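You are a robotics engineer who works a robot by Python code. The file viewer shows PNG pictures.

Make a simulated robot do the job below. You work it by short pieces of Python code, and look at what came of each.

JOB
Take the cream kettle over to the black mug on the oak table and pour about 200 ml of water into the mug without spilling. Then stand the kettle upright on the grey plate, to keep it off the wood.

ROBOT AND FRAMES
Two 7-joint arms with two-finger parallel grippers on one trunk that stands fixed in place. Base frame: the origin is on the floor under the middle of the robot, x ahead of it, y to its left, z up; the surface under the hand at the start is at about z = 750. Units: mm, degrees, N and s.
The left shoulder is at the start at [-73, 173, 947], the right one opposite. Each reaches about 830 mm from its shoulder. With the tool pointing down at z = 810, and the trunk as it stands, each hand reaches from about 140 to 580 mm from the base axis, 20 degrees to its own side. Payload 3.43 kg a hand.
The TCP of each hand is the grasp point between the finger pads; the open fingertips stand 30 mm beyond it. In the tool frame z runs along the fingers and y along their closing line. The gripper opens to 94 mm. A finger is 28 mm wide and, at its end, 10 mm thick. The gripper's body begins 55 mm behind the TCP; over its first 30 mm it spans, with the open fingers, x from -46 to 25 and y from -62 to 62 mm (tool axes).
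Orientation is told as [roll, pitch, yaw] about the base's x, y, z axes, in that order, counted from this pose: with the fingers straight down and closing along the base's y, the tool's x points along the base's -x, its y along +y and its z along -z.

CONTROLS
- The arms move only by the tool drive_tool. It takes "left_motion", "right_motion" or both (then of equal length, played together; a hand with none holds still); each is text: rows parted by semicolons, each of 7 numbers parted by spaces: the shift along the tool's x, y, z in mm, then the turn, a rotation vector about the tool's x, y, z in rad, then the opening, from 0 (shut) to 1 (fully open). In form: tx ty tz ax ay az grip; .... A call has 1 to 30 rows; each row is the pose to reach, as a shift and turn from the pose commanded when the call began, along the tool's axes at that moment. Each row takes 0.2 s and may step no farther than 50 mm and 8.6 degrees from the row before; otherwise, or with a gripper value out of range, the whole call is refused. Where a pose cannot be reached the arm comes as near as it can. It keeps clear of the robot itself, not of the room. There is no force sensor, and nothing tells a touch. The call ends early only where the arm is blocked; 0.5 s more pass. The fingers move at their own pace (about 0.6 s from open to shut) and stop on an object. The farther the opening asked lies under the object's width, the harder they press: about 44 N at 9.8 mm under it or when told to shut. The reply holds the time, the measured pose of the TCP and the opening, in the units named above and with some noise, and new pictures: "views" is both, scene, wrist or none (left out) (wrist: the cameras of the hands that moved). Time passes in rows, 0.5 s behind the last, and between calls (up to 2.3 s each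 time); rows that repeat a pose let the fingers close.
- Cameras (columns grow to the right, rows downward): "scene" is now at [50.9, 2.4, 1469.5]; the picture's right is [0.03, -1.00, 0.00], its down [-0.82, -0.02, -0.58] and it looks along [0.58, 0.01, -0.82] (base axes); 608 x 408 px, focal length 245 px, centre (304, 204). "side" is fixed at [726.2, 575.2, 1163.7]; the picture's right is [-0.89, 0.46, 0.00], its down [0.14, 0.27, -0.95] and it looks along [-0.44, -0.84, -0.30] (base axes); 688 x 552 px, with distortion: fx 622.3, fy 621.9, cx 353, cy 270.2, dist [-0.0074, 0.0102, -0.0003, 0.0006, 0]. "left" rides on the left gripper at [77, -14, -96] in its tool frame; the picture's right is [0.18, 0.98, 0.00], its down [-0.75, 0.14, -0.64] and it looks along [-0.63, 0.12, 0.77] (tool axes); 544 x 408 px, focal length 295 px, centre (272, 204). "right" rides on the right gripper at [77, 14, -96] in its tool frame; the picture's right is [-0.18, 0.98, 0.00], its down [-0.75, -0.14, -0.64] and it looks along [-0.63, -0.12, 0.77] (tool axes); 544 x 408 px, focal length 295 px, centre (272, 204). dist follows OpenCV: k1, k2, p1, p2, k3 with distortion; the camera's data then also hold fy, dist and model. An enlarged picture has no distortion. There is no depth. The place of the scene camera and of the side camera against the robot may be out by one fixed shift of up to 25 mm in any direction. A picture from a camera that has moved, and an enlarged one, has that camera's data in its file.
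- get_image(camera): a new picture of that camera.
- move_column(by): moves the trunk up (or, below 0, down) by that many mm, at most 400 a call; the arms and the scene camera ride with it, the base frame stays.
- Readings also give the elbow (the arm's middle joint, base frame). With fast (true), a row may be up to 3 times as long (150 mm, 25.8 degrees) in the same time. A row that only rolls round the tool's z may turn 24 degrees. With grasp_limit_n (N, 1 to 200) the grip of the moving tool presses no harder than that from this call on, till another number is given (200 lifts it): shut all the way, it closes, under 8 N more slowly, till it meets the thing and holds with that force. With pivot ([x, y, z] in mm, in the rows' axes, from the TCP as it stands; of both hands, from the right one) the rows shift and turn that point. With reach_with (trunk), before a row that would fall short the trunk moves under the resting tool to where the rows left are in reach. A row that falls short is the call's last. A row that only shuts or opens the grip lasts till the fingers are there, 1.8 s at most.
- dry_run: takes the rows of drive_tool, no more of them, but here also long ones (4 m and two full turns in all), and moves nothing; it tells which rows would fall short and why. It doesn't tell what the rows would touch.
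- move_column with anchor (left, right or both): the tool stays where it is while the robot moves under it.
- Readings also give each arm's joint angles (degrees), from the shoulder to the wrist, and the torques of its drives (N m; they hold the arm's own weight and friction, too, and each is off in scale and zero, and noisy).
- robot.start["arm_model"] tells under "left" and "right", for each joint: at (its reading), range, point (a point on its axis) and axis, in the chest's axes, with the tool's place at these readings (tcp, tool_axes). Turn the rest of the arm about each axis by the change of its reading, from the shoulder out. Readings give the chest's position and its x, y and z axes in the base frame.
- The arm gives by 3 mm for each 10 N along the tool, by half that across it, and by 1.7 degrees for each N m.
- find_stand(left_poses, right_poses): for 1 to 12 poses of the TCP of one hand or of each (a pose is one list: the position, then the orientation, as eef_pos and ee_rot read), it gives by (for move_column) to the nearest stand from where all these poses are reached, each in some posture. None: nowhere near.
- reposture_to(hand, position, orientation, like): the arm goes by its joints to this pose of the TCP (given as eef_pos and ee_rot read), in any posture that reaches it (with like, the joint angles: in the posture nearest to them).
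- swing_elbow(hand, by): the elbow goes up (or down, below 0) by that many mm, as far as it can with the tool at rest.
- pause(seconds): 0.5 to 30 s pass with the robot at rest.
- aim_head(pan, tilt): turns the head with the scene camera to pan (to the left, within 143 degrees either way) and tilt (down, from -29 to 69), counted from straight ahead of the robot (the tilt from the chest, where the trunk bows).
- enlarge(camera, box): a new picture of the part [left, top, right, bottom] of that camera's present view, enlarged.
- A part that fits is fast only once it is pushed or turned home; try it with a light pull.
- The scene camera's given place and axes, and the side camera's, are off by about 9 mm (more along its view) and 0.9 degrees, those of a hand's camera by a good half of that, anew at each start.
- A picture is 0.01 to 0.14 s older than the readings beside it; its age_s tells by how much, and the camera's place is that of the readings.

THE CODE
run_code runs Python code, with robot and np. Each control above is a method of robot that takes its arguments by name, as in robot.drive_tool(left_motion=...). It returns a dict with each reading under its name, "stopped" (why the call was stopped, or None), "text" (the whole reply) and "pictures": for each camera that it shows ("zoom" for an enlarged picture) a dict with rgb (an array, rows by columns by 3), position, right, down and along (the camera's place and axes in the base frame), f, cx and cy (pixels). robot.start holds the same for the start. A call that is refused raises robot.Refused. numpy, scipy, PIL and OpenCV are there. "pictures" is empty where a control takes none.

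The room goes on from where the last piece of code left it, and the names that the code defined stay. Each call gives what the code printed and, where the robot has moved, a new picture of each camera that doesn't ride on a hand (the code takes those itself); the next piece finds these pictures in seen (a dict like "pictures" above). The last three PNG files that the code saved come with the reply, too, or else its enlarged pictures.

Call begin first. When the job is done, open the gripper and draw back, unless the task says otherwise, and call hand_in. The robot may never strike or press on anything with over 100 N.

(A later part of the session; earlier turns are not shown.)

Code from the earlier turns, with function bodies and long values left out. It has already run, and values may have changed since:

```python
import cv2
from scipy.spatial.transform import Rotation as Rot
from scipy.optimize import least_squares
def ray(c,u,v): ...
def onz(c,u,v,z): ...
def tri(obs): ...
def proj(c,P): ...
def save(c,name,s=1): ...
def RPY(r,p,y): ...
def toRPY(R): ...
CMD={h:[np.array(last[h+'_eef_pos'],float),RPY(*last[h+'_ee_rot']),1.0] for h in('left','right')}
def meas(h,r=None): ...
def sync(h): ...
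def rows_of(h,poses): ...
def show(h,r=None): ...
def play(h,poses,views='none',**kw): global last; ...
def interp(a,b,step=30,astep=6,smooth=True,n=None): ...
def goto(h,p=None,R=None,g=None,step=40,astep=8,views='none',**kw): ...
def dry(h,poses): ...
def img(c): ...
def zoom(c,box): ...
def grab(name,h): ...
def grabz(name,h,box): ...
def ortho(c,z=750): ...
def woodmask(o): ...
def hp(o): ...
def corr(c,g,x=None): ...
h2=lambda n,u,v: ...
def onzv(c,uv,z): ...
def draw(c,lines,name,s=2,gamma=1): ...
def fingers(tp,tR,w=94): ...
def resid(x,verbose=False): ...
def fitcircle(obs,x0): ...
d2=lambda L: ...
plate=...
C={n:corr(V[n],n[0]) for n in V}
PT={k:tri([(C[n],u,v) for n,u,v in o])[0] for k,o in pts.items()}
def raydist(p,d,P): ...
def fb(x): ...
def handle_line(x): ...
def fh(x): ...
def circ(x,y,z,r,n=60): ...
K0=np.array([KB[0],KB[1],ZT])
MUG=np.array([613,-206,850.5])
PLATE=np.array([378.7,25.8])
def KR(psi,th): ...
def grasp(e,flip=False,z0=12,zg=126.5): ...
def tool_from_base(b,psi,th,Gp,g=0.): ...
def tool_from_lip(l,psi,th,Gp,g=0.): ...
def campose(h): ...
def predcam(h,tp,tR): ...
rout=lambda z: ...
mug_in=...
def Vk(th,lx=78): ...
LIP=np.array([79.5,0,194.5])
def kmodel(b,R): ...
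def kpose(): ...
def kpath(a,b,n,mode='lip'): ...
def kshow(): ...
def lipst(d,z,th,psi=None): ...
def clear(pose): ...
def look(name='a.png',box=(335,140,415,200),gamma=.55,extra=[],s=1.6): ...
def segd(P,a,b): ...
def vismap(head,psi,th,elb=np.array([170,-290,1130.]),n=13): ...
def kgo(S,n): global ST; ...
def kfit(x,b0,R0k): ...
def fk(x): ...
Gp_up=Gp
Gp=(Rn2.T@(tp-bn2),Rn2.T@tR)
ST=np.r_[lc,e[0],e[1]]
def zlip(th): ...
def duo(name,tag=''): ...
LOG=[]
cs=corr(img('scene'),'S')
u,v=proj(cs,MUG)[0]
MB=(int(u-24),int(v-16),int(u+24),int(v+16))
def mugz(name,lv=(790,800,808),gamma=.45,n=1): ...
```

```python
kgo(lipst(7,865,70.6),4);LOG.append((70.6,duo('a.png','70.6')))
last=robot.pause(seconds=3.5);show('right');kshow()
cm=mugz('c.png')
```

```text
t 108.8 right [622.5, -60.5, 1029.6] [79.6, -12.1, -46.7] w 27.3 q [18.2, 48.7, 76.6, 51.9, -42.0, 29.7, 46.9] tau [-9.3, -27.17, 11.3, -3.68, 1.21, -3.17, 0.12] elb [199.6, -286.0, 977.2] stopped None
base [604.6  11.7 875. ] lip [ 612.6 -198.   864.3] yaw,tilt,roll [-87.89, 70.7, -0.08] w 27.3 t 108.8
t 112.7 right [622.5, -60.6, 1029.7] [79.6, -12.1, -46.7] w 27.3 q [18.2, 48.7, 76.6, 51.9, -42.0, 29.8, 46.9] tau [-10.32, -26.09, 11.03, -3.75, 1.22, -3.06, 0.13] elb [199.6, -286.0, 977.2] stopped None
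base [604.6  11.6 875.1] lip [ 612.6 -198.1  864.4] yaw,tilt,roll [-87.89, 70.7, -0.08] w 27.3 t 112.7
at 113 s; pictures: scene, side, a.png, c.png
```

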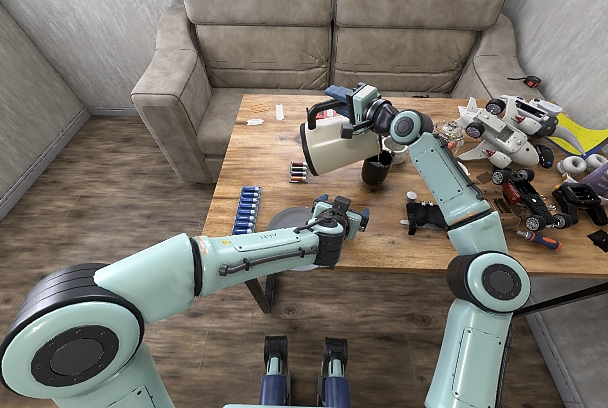

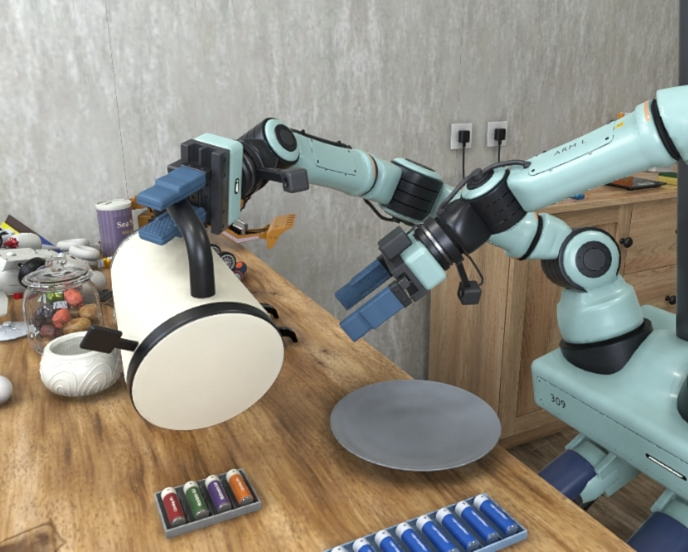

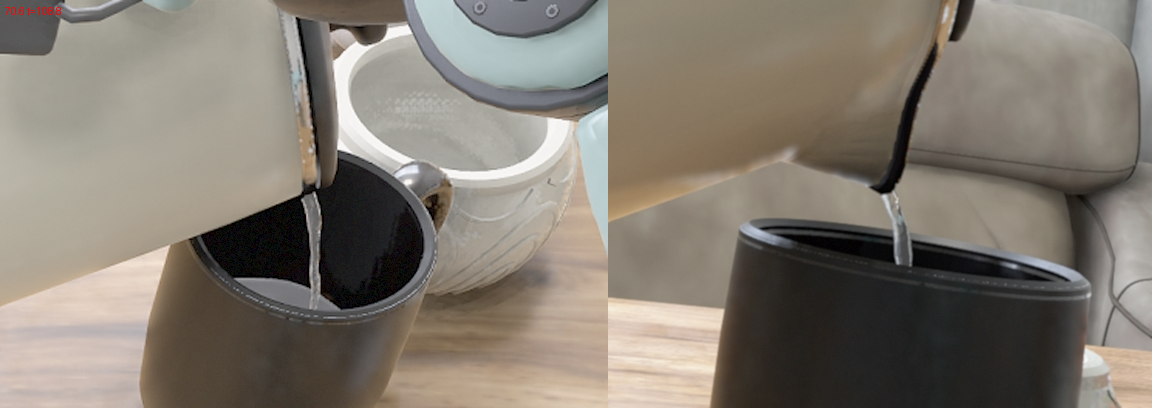

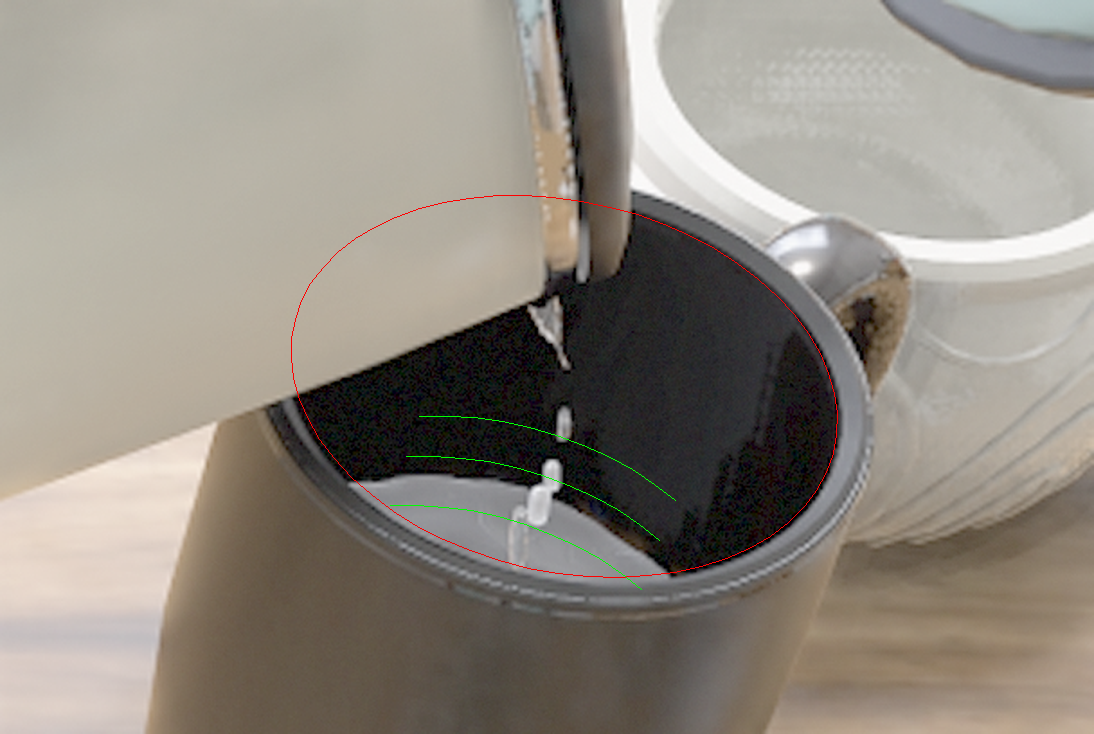

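```python
kgo(lipst(7,865,71.6),4);LOG.append((71.6,duo('a.png','71.6')))
last=robot.pause(seconds=3);show('right');kshow()
cm=mugz('c.png',lv=(800,807,814))
```

```text
t 116.2 right [623.2, -63.2, 1032.9] [79.9, -11.4, -46.8] w 27.3 q [18.2, 48.8, 77.1, 51.1, -41.4, 30.3, 46.6] tau [-9.63, -26.28, 11.45, -3.37, 1.4, -3.05, 0.2] elb [199.6, -286.0, 977.2] stopped None
base [604.6  10.9 879.3] lip [ 612.4 -198.6  866. ] yaw,tilt,roll [-88.64, 71.41, -0.83] w 27.3 t 116.2
t 119.7 right [623.0, -63.1, 1033.2] [79.9, -11.4, -46.8] w 27.3 q [18.2, 48.8, 77.1, 51.1, -41.4, 30.4, 46.6] tau [-9.94, -25.7, 11.14, -3.48, 1.28, -3.0, 0.12] elb [199.6, -286.0, 977.2] stopped None
base [604.4  11.  879.6] lip [ 612.2 -198.5  866.3] yaw,tilt,roll [-88.64, 71.41, -0.83] w 27.3 t 119.7
at 120 s; pictures: scene, side, a.png, c.png
```

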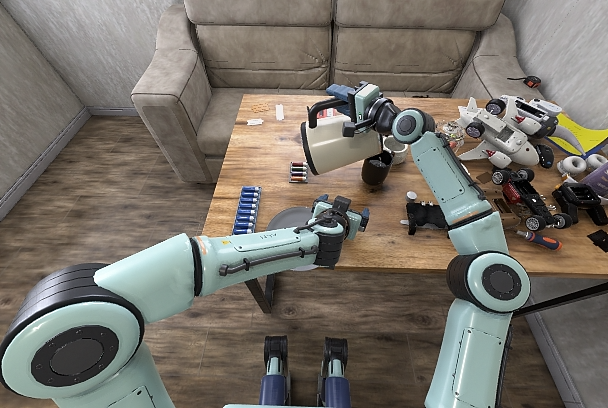

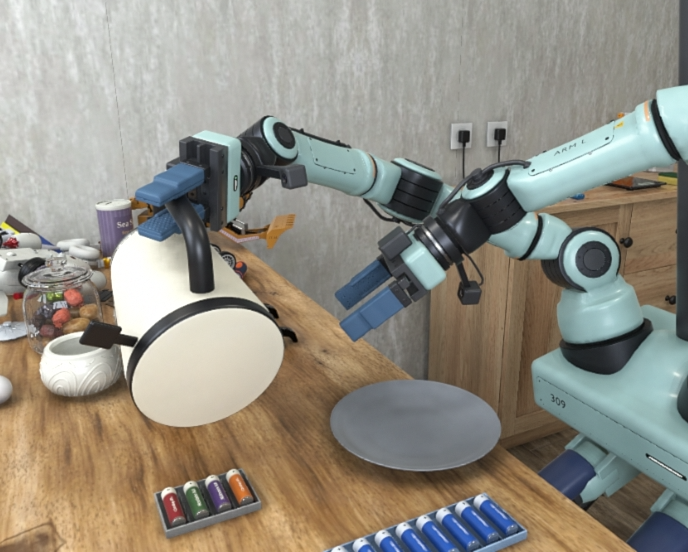

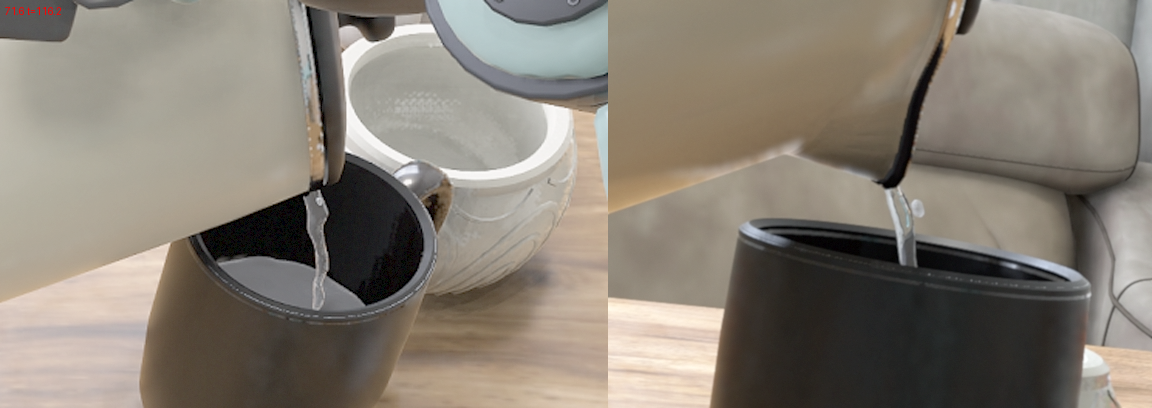

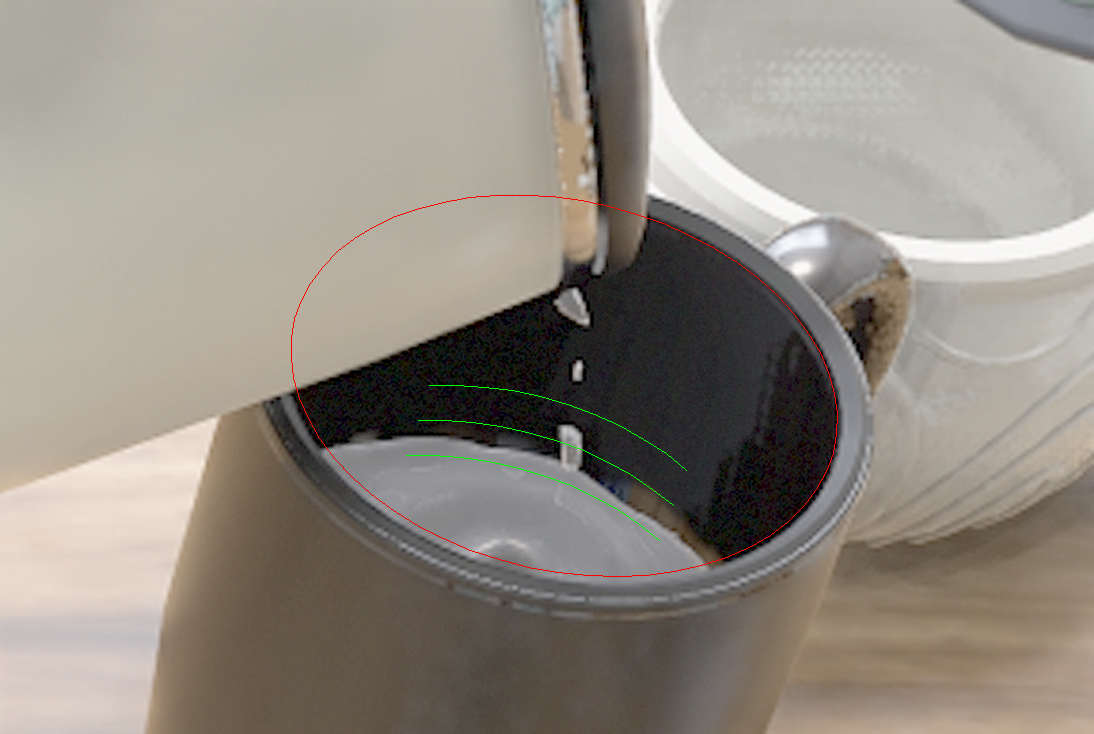

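```python
kgo(lipst(8,872,64),8)
last=robot.pause(seconds=2);LOG.append((64,duo('a.png','64')))
cm=mugz('c.png',lv=(800,807,814),n=4)
a=C['R4m']['rgb'].astype(np.float32).mean(2);a=cv2.GaussianBlur(a,(0,0),3)
e=dict(C['R4m']);e['rgb']=np.repeat(np.clip(a/np.percentile(a[60:280,150:350],99)*230,0,255).astype(np.uint8)[...,None],3,2)
draw(e,[(circ(*mug_in),'red'),(circ(MUG[0],MUG[1],756,27),'lime'),(circ(MUG[0],MUG[1],764,33),'cyan')],'b.png',2)
```

```text
t 124.1 right [622.8, -40.9, 1021.5] [74.9, -16.9, -45.5] w 27.3 q [14.1, 47.0, 70.7, 51.4, -45.0, 31.0, 48.3] tau [-10.27, -26.53, 10.1, -4.91, 0.91, -3.14, -0.04] elb [198.3, -268.2, 992.7] stopped None
base [605.   13.  859.6] lip [ 613.1 -196.5  873.1] yaw,tilt,roll [-88.28, 64.08, -0.53] w 27.3 t 124.1
at 126 s; pictures: scene, side, a.png, c.png, b.png
```

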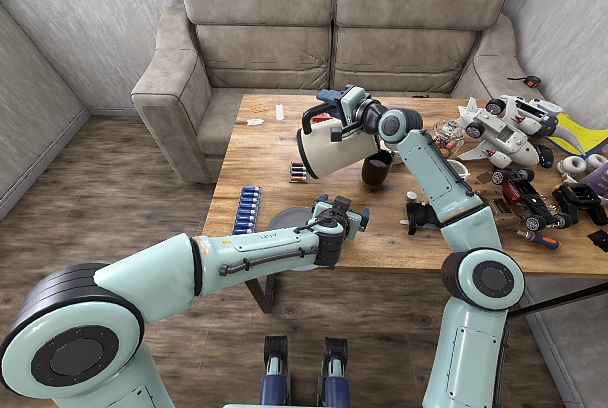

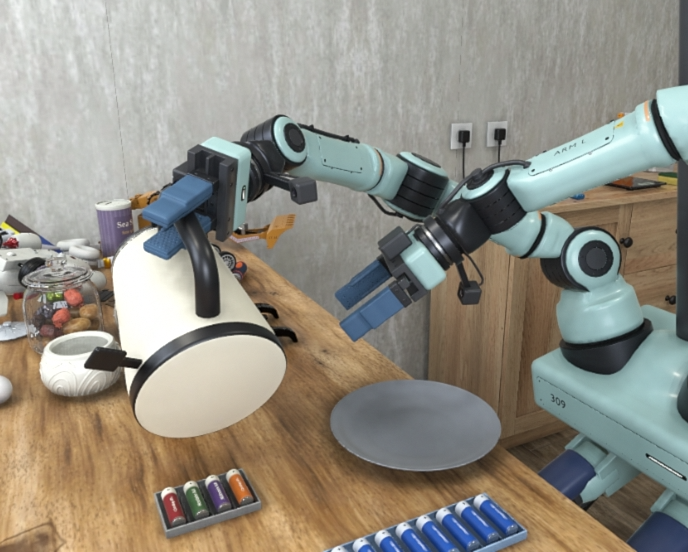

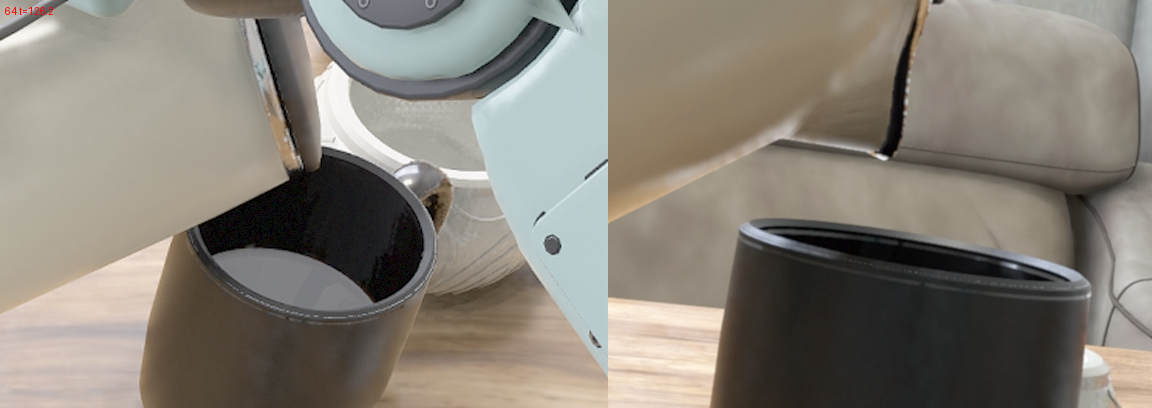

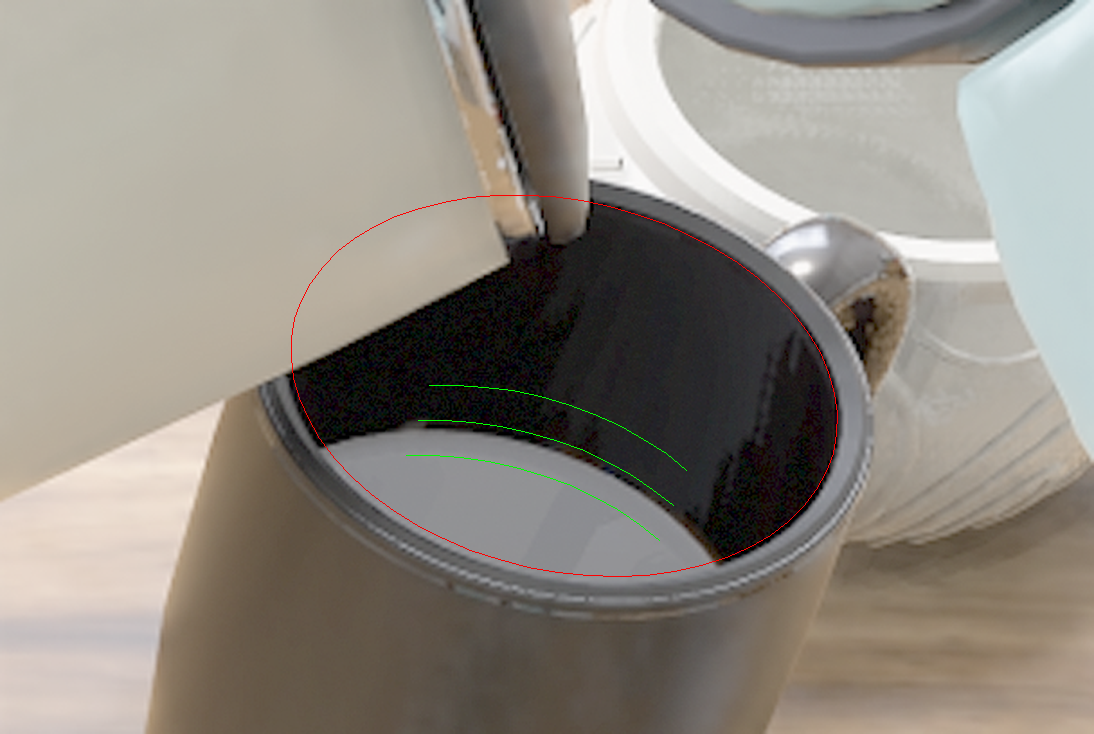

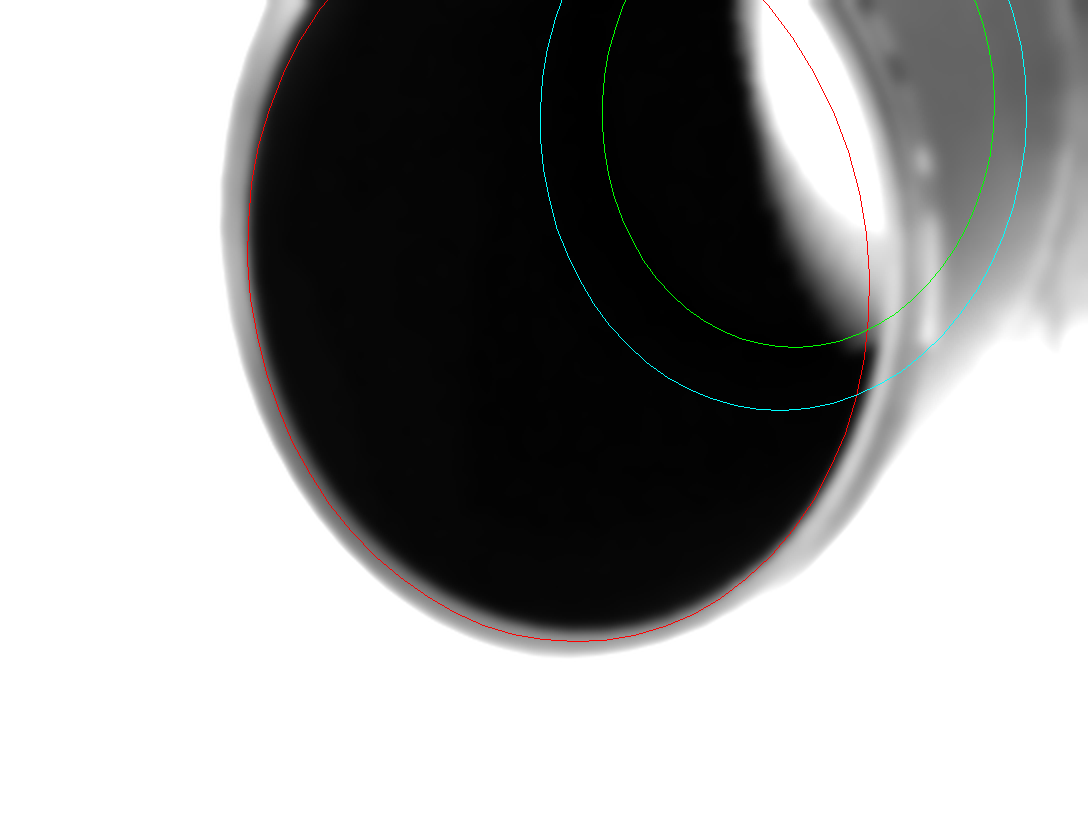

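```python
kgo(lipst(10,894,54),10)
PSI=-78
kgo(lipst(13,925,44),14)
goto('left',[340,90,930.],RPY(0,-40,-25),step=25);goto('left',[300,330,1000.],RPY(0,-10,0))
last=robot.move_column(by=100,anchor='right');print(last['stopped'],last['chest position']);sync('left');show('right');kshow()
p,R=meas('right');print('dev from command',p-CMD['right'][0],np.degrees(Rot.from_matrix(CMD['right'][1].T@R).as_rotvec()))
```

```text
t 128.7 right [622.1, -16.5, 1015.1] [67.7, -23.9, -43.1] w 27.3 q [7.2, 47.1, 66.6, 48.2, -54.8, 36.1, 51.0] tau [-10.79, -27.19, 8.94, -4.81, 0.2, -3.12, -0.21] elb [204.6, -244.9, 997.3] stopped None
base [605.2   9.3 846.4] lip [ 612.7 -194.9  895.1] yaw,tilt,roll [-88.39, 54.37, -0.52] w 27.3 t 128.7
t 131.7 right [585.8, 2.5, 1012.0] [59.6, -30.8, -29.4] w 27.3 q [8.7, 44.8, 69.4, 52.9, -52.4, 43.1, 40.1] tau [-10.27, -25.25, 9.9, -4.95, 0.3, -2.67, -0.44] elb [196.6, -250.9, 1008.1] stopped None
base [571.1  -3.9 841.2] lip [ 611.3 -192.5  924.5] yaw,tilt,roll [-78.26, 44.41, -0.31] w 27.3 t 131.7
t 134.5 left [339.0, 90.3, 930.1] [0.1, -40.1, -24.9] w 93.9 q [-11.0, -10.3, 14.1, 118.6, -28.8, 30.2, 10.0] tau [-2.55, -7.39, 3.14, -6.21, -0.33, -0.8, 0.03] elb [-38.3, 281.3, 1159.2] stopped None
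t 137.6 left [299.1, 329.5, 999.2] [-0.1, -10.0, 0.1] w 93.9 q [-1.7, -8.9, -2.7, 83.2, -18.6, 82.6, -6.3] tau [-2.21, -8.73, 2.99, -5.25, -0.16, -0.27, 0.05] elb [-28.7, 285.9, 1154.3] stopped None
None [-100.9, 1.3, 957.5]
t 140.2 right [584.7, 3.9, 1012.6] [59.2, -31.1, -29.3] w 27.3 q [18.9, 48.6, 66.5, 70.8, -57.9, 28.1, 46.9] tau [-9.88, -24.52, 11.79, -5.63, -0.22, -2.67, -0.44] elb [201.8, -290.2, 1078.1] stopped None
base [570.2  -3.8 841.9] lip [ 610.  -191.8  926.7] yaw,tilt,roll [-78.36, 43.95, -0.31] w 27.3 t 140.2
dev from command [0.5 1.7 1.5] [0.2 0.  0.1]
at 140 s; pictures: scene, side
```

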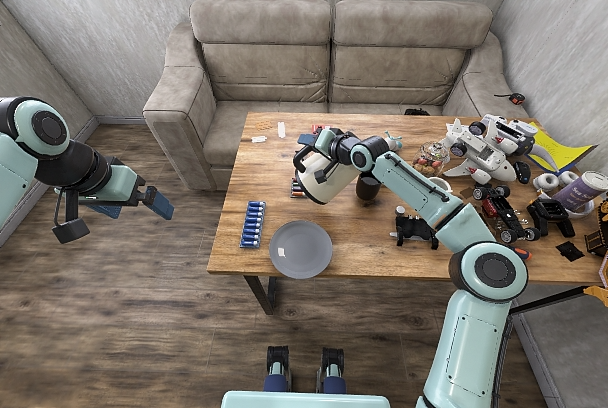

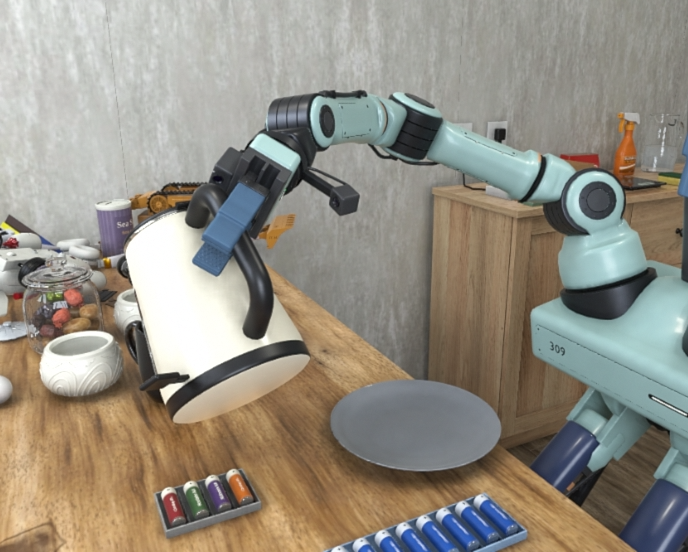

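```python
U1=lipst(35,978,30);U2=lipst(80,1055,-1)
Ub=np.r_[U2[:3]-KR(U2[3],U2[4])@LIP,U2[3],U2[4]];PB=np.r_[PLATE,830,-5,-1.5]
seq=kpath(ST,U1,10)+kpath(U1,U2,16)+kpath(Ub,PB,26,'base')
print(np.array([clear(s) for s in seq]).min(0))
r=dry('right',seq[3::4]+[seq[-1],tool_from_base(np.r_[PLATE,755],-5,0,Gp)])
if 'every' in r['text']:
    play('right',seq);show('right');b,Rk=kshow()
    cD=corr(zoom('side',[300,160,580,480]),'D');draw(cD,kmodel(b,Rk)+[(circ(*plate),'red')],'a.png',1.7,.7)
    cS=corr(zoom('scene',[240,170,370,300]),'S');draw(cS,kmodel(b,Rk)+[(circ(*plate),'red')],'b.png',2,.7)
```

```text
[ 35.4 785.9]
every row is in reach
t 152.1 right [253.3, 53.5, 948.2] [3.2, -49.8, 82.6] w 28.1 q [46.1, 46.9, 96.1, 125.4, -51.6, 38.9, -15.2] tau [-6.32, -11.69, 11.9, -5.92, -0.88, -2.61, -1.12] elb [141.4, -388.1, 1076.8] stopped None
base [376.1  27.4 831.3] lip [ 450.8   21.5 1027.6] yaw,tilt,roll [-4.95, -1.34, -0.16] w 28.1 t 152.1
at 152 s; pictures: scene, side, a.png, b.png
```

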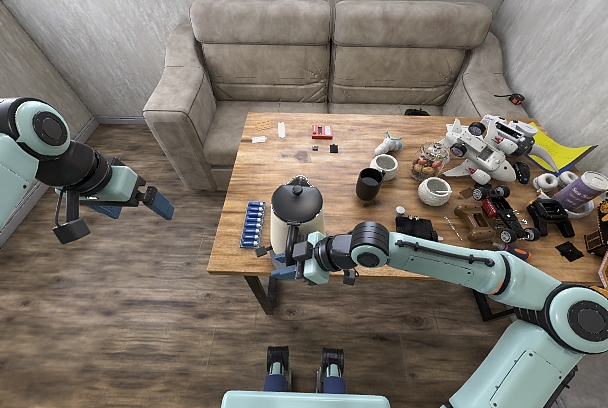

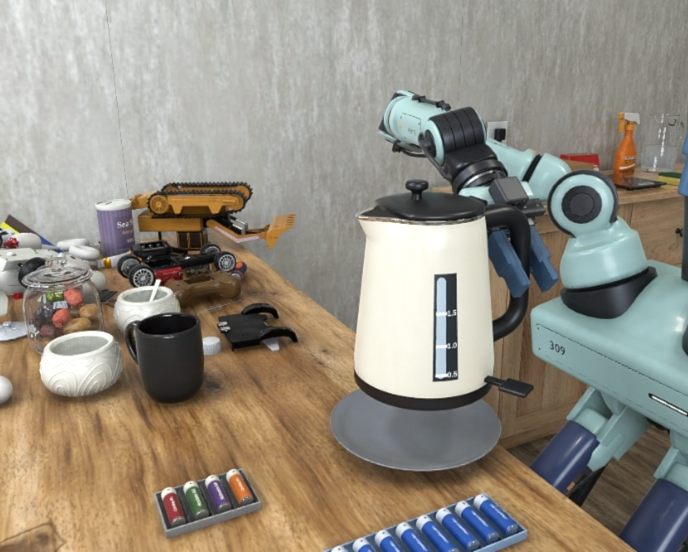

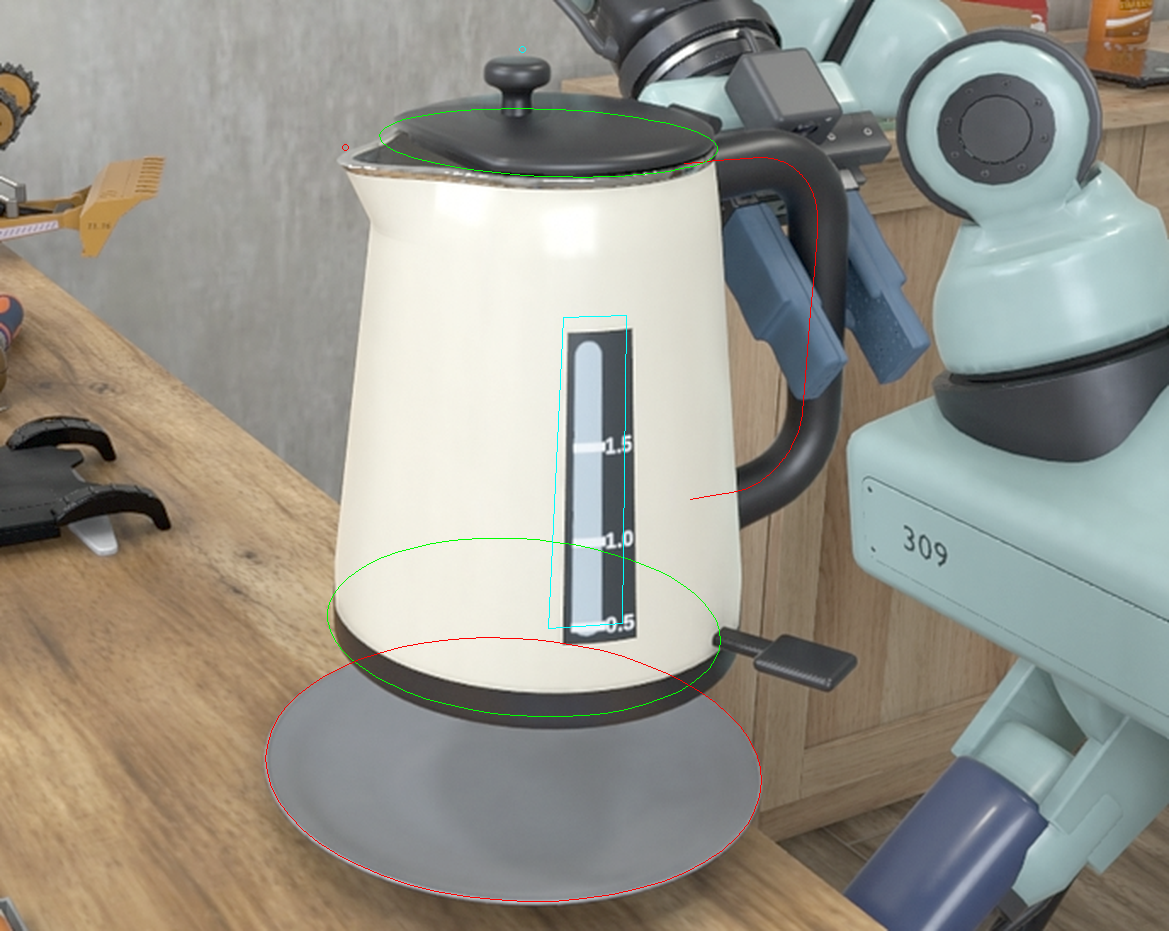

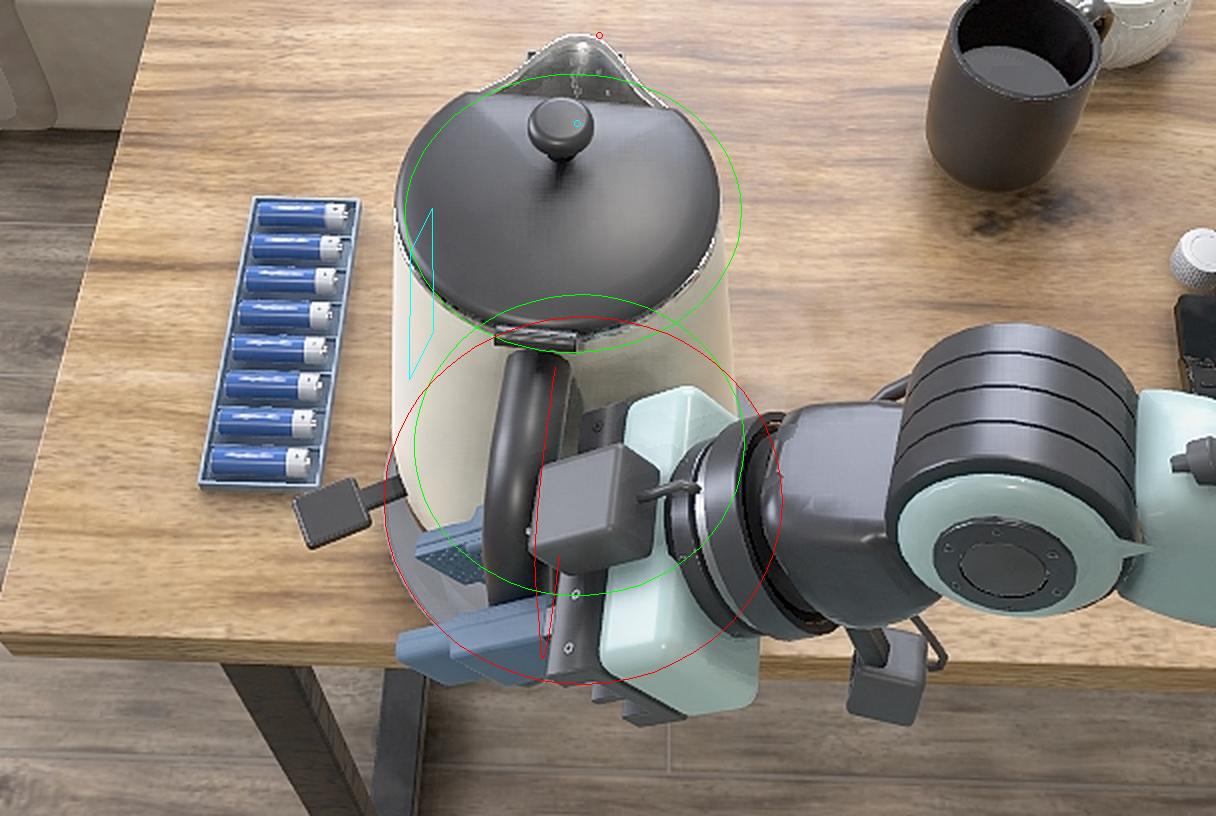

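```python
PK={k:PT[k]-K0 for k in('g_tl','g_tr','g_bl','g_br','knob')};PK['lip']=np.array([80.5,0,194.5])
PK['sw1']=np.array([347.4,-76.6,773.4])-K0;PK['sw2']=np.array([367.4,-64.6,774.9])-K0
def fitk(obs,b,Rk):
    def f(x):
        Rn=Rot.from_rotvec(np.radians(x[:3])).as_matrix()@Rk;r=[]
        for cam,s,d in obs:
            for k,(u,v) in d.items():
                p,dd=ray(cam,u/s,v/s);r+=list(np.cross(b+x[3:]+Rn@PK[k]-p,dd))
        return r
    s=least_squares(f,np.zeros(6));Rn=Rot.from_rotvec(np.radians(s.x[:3])).as_matrix()@Rk
    print('rms',np.sqrt(np.mean(s.fun**2)),'base',b+s.x[3:],'ypr',Rot.from_matrix(Rn).as_euler('ZYX',degrees=True));return b+s.x[3:],Rn
bn,Rn=fitk([(cD,1.7,dict(g_tl=(568,333),g_tr=(632,329),g_bl=(563,644),g_br=(636,637),knob=(517,64),lip=(337,161),sw1=(857,659),sw2=(830,686))),
  (cS,2,dict(knob=(560,122),lip=(582,34),sw1=(311,547),sw2=(293,497)))],b,Rk)
tp,tR=meas('right');R_=tR@Gp_up[1].T;print('by first model',tp-R_@Gp_up[0],Rot.from_matrix(R_).as_euler('ZYX',degrees=True))
draw(cD,kmodel(bn,Rn)+[(circ(*plate),'red')],'a.png',1.7,.7)
```

```text
rms 0.6229398481173127 base [375.8  34.4 828.2] ypr [-4.2 -0.1  0.1]
by first model [372.9  33.6 826.5] [-5.   2.1 -0.2]
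at 152 s; pictures: a.png
```

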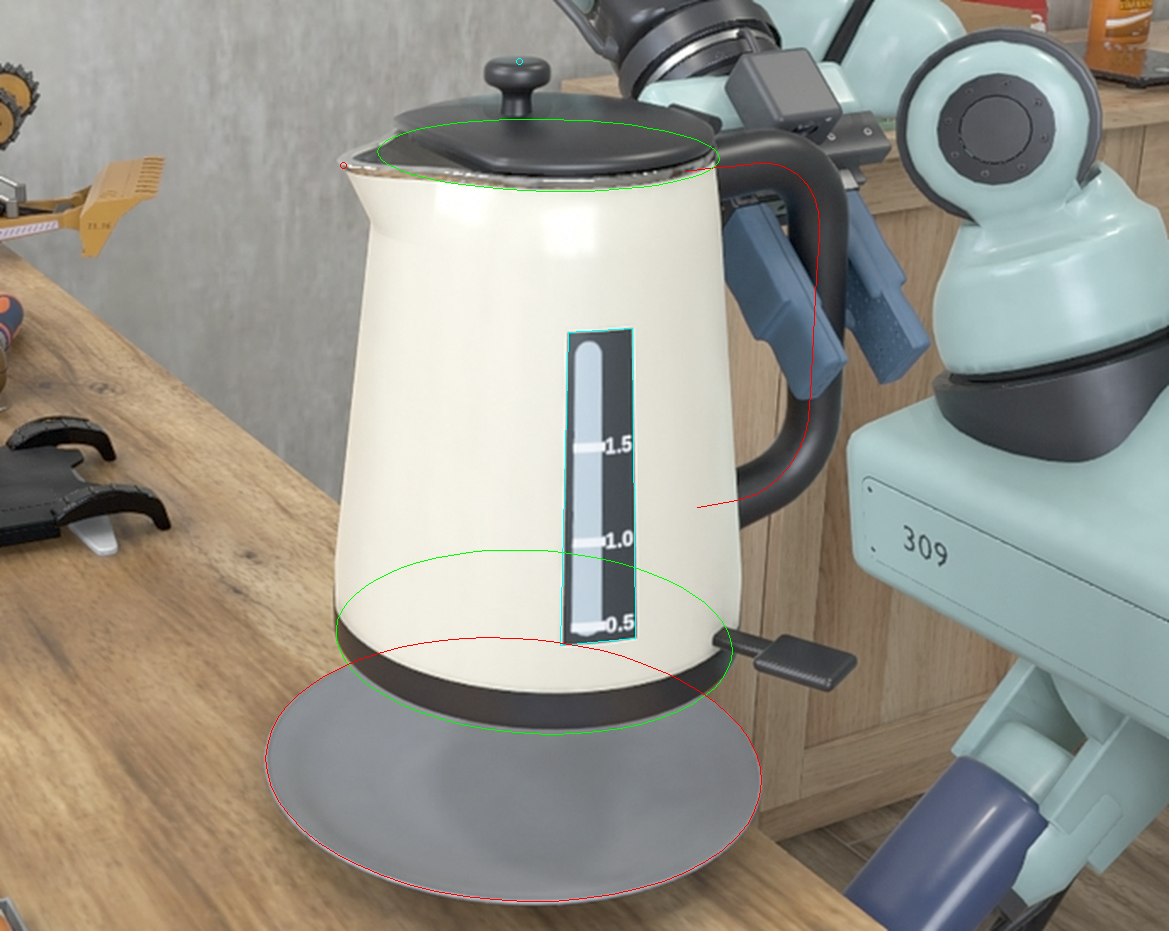

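```python
Gp=(Rn.T@(tp-bn),Rn.T@tR)
t=tool_from_base(np.r_[PLATE,800],-4.2,0,Gp);goto('right',t[0],t[1],step=8);kshow()
t=tool_from_base(np.r_[PLATE,774],-4.2,0,Gp);goto('right',t[0],t[1],step=5);b,Rk=kshow()
cD=corr(zoom('side',[310,300,550,490]),'D');draw(cD,kmodel(b,Rk)+[(circ(*plate),'red')],'a.png',1.7,.7)
cS=corr(zoom('scene',[255,185,355,290]),'S');draw(cS,kmodel(b,Rk)+[(circ(*plate),'red')],'b.png',2,.7)
```

```text
t 155.0 right [256.9, 45.3, 922.4] [3.2, -49.8, 82.5] w 28.1 q [47.0, 48.7, 92.4, 126.9, -54.3, 36.7, -16.8] tau [-6.26, -11.85, 12.09, -5.03, -0.89, -2.74, -1.15] elb [141.1, -387.6, 1066.0] stopped None
base [379.4  26.  802.4] lip [458.3  19.8 997.1] yaw,tilt,roll [-4.26, -0.09, 0.09] w 28.1 t 155.0
t 157.6 right [258.2, 47.1, 894.2] [3.4, -49.6, 82.6] w 28.1 q [46.4, 49.9, 88.1, 128.1, -57.6, 33.7, -16.7] tau [-6.49, -12.32, 12.68, -4.34, -1.04, -2.76, -1.1] elb [143.6, -389.9, 1058.3] stopped None
base [380.4  27.9 774. ] lip [460.   22.7 968.4] yaw,tilt,roll [-4.01, 0.05, -0.1] w 28.1 t 157.6
at 158 s; pictures: scene, side, a.png, b.png
```

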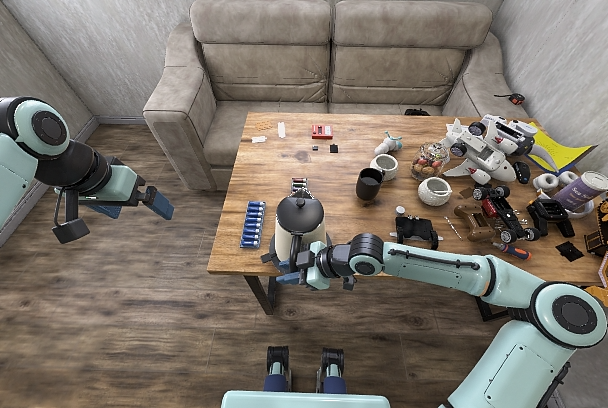

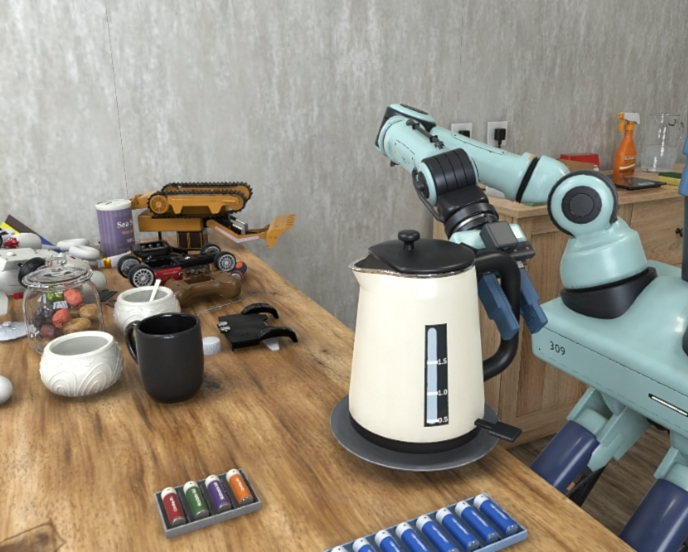

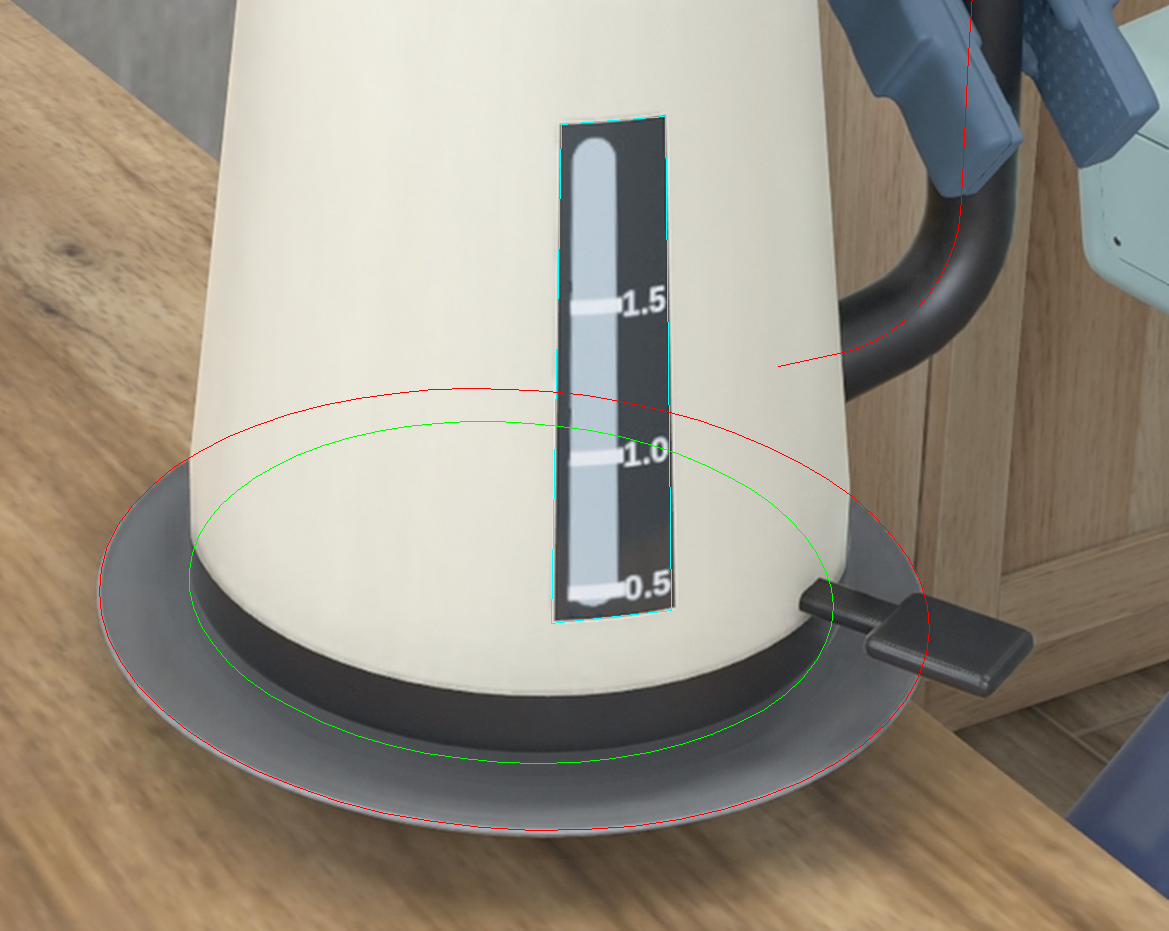

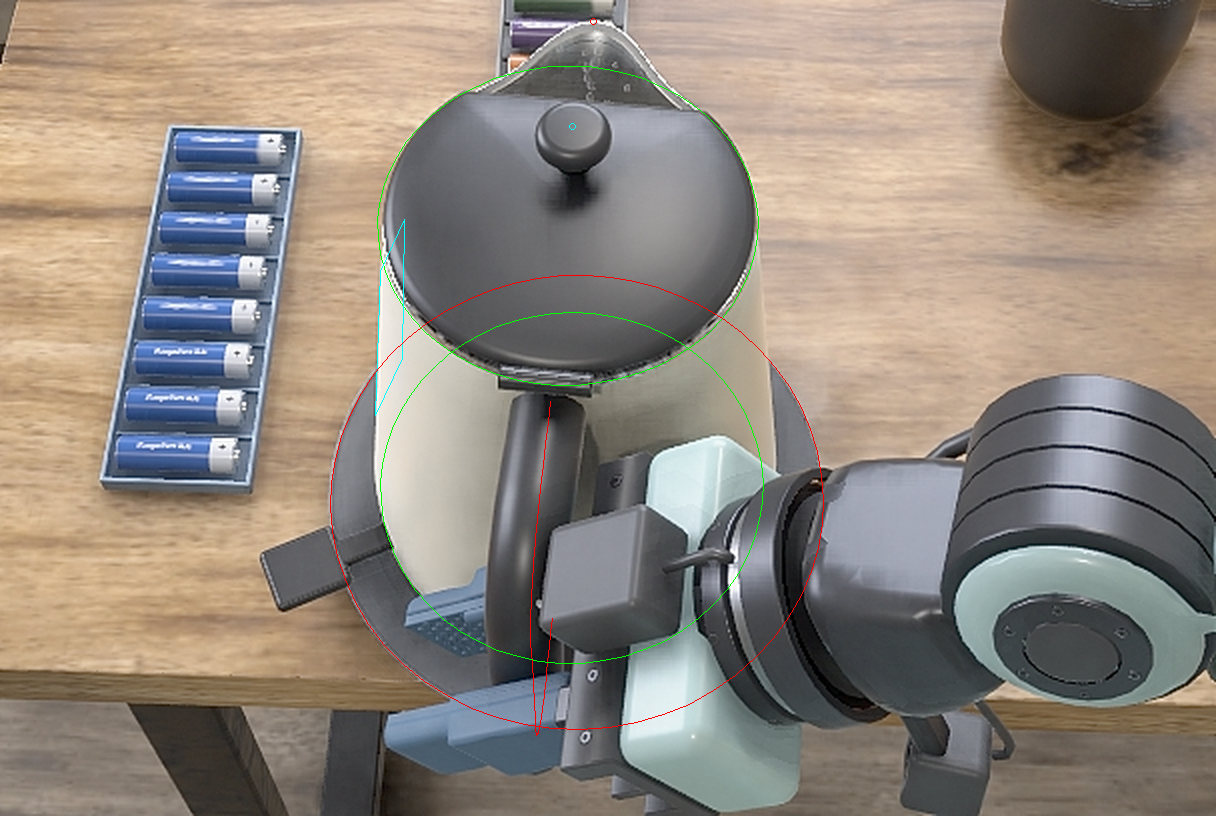

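```python
for z in np.arange(770,752,-2.5):
    t=tool_from_base(np.r_[PLATE+[-1,-1],z],-4.2,0,Gp);play('right',interp(CMD['right'],t,n=3));b,Rk=kpose()
    tau=last['right_joint torques'];print(z,b,Rot.from_matrix(Rk).as_euler('ZYX',degrees=True),tau,last['right_width'])
    if tau[6]>-0.3: break
cD=corr(zoom('side',[310,300,550,490]),'D');draw(cD,kmodel(b,Rk)+[(circ(*plate),'red')],'a.png',1.7,.7)
```

```text
770.0 [378.5  27.1 770.7] [-4.   0.1 -0.1] [-6.09, -11.17, 12.64, -3.72, -0.99, -2.67, -1.13] 28.1
767.5 [378.4  25.9 769. ] [-4.   0.1 -0.1] [-6.23, -11.98, 12.52, -3.84, -0.89, -2.65, -1.15] 28.1
765.0 [378.1  25.7 764.9] [-4.   0.1 -0.1] [-6.4, -11.32, 12.3, -4.31, -0.84, -2.65, -1.13] 28.1
762.5 [378.7  26.1 763.5] [-4.1 -0.  -0.1] [-6.29, -12.27, 12.0, -3.71, -1.05, -2.76, -1.17] 28.1
760.0 [379.   25.5 760.8] [-4. -0. -0.] [-6.55, -11.76, 12.25, -4.17, -0.94, -2.67, -1.07] 28.1
757.5 [380.9  25.5 761.4] [-4.  -0.6 -0. ] [-4.64, -11.33, 10.01, -2.9, -0.91, -1.64, -0.89] 28.1
755.0 [379.8  25.8 761.6] [-3.8 -1.  -0.2] [-3.81, -11.33, 7.55, -2.72, -0.68, -1.01, -0.63] 28.1
752.5 [381.1  23.7 761.7] [-4.  -1.4 -0.3] [-2.81, -10.33, 5.85, -3.12, -0.92, -0.49, -0.53] 28.1
at 169 s; pictures: scene, side, a.png
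```

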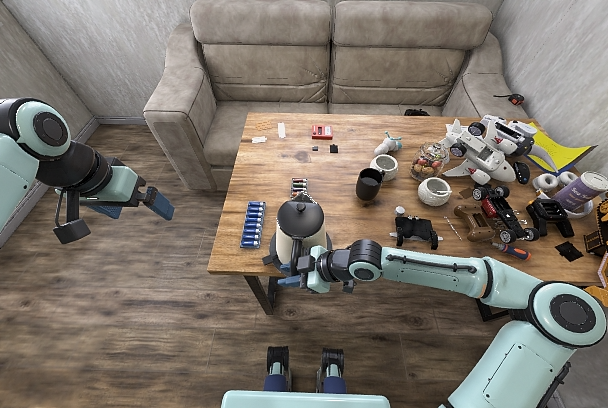

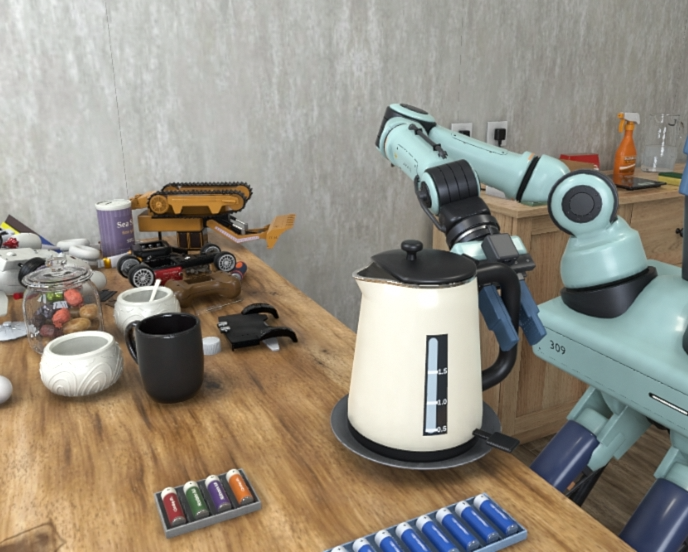

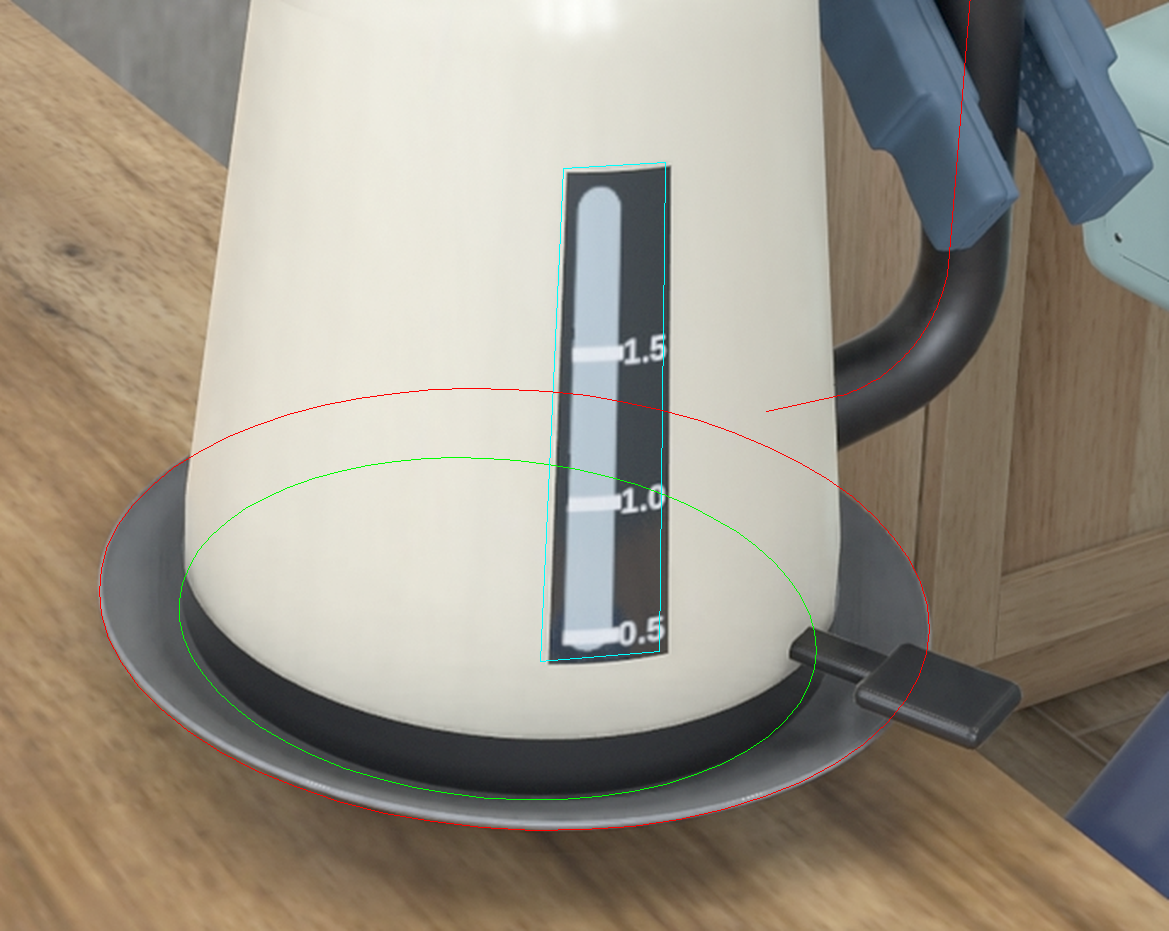

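```python
t=tool_from_base(np.r_[PLATE+[-1,-1],757],-4.2,0,Gp);play('right',interp(CMD['right'],t,n=3));show('right')
p,R,_=CMD['right']
play('right',[(p,R,g) for g in(.2,.24,.28,.32,.36,.42,.5,.5,.5)]);show('right')
cD=corr(zoom('side',[310,210,570,490]),'D');draw(cD,[(circ(*plate),'red')],'a.png',1.7,.7)
c=corr(grab('R12','right'),'R');draw(c,[],'b.png',1.5,.7)
```

```text
t 170.4 right [256.6, 43.4, 879.1] [1.9, -49.3, 83.7] w 28.1 q [46.5, 50.0, 85.5, 129.5, -60.7, 31.6, -16.3] tau [-5.42, -10.94, 9.6, -2.14, -0.48, -1.92, -0.62] elb [145.3, -395.4, 1054.5] stopped None
t 173.5 right [256.6, 43.9, 879.2] [3.3, -49.8, 82.5] w 47.1 q [46.3, 48.0, 84.2, 129.0, -56.1, 29.8, -19.6] tau [-3.33, -10.5, 5.63, -1.99, 0.06, -0.7, -0.05] elb [144.3, -387.2, 1062.6] stopped None
at 173 s; pictures: scene, side, a.png, b.png
```

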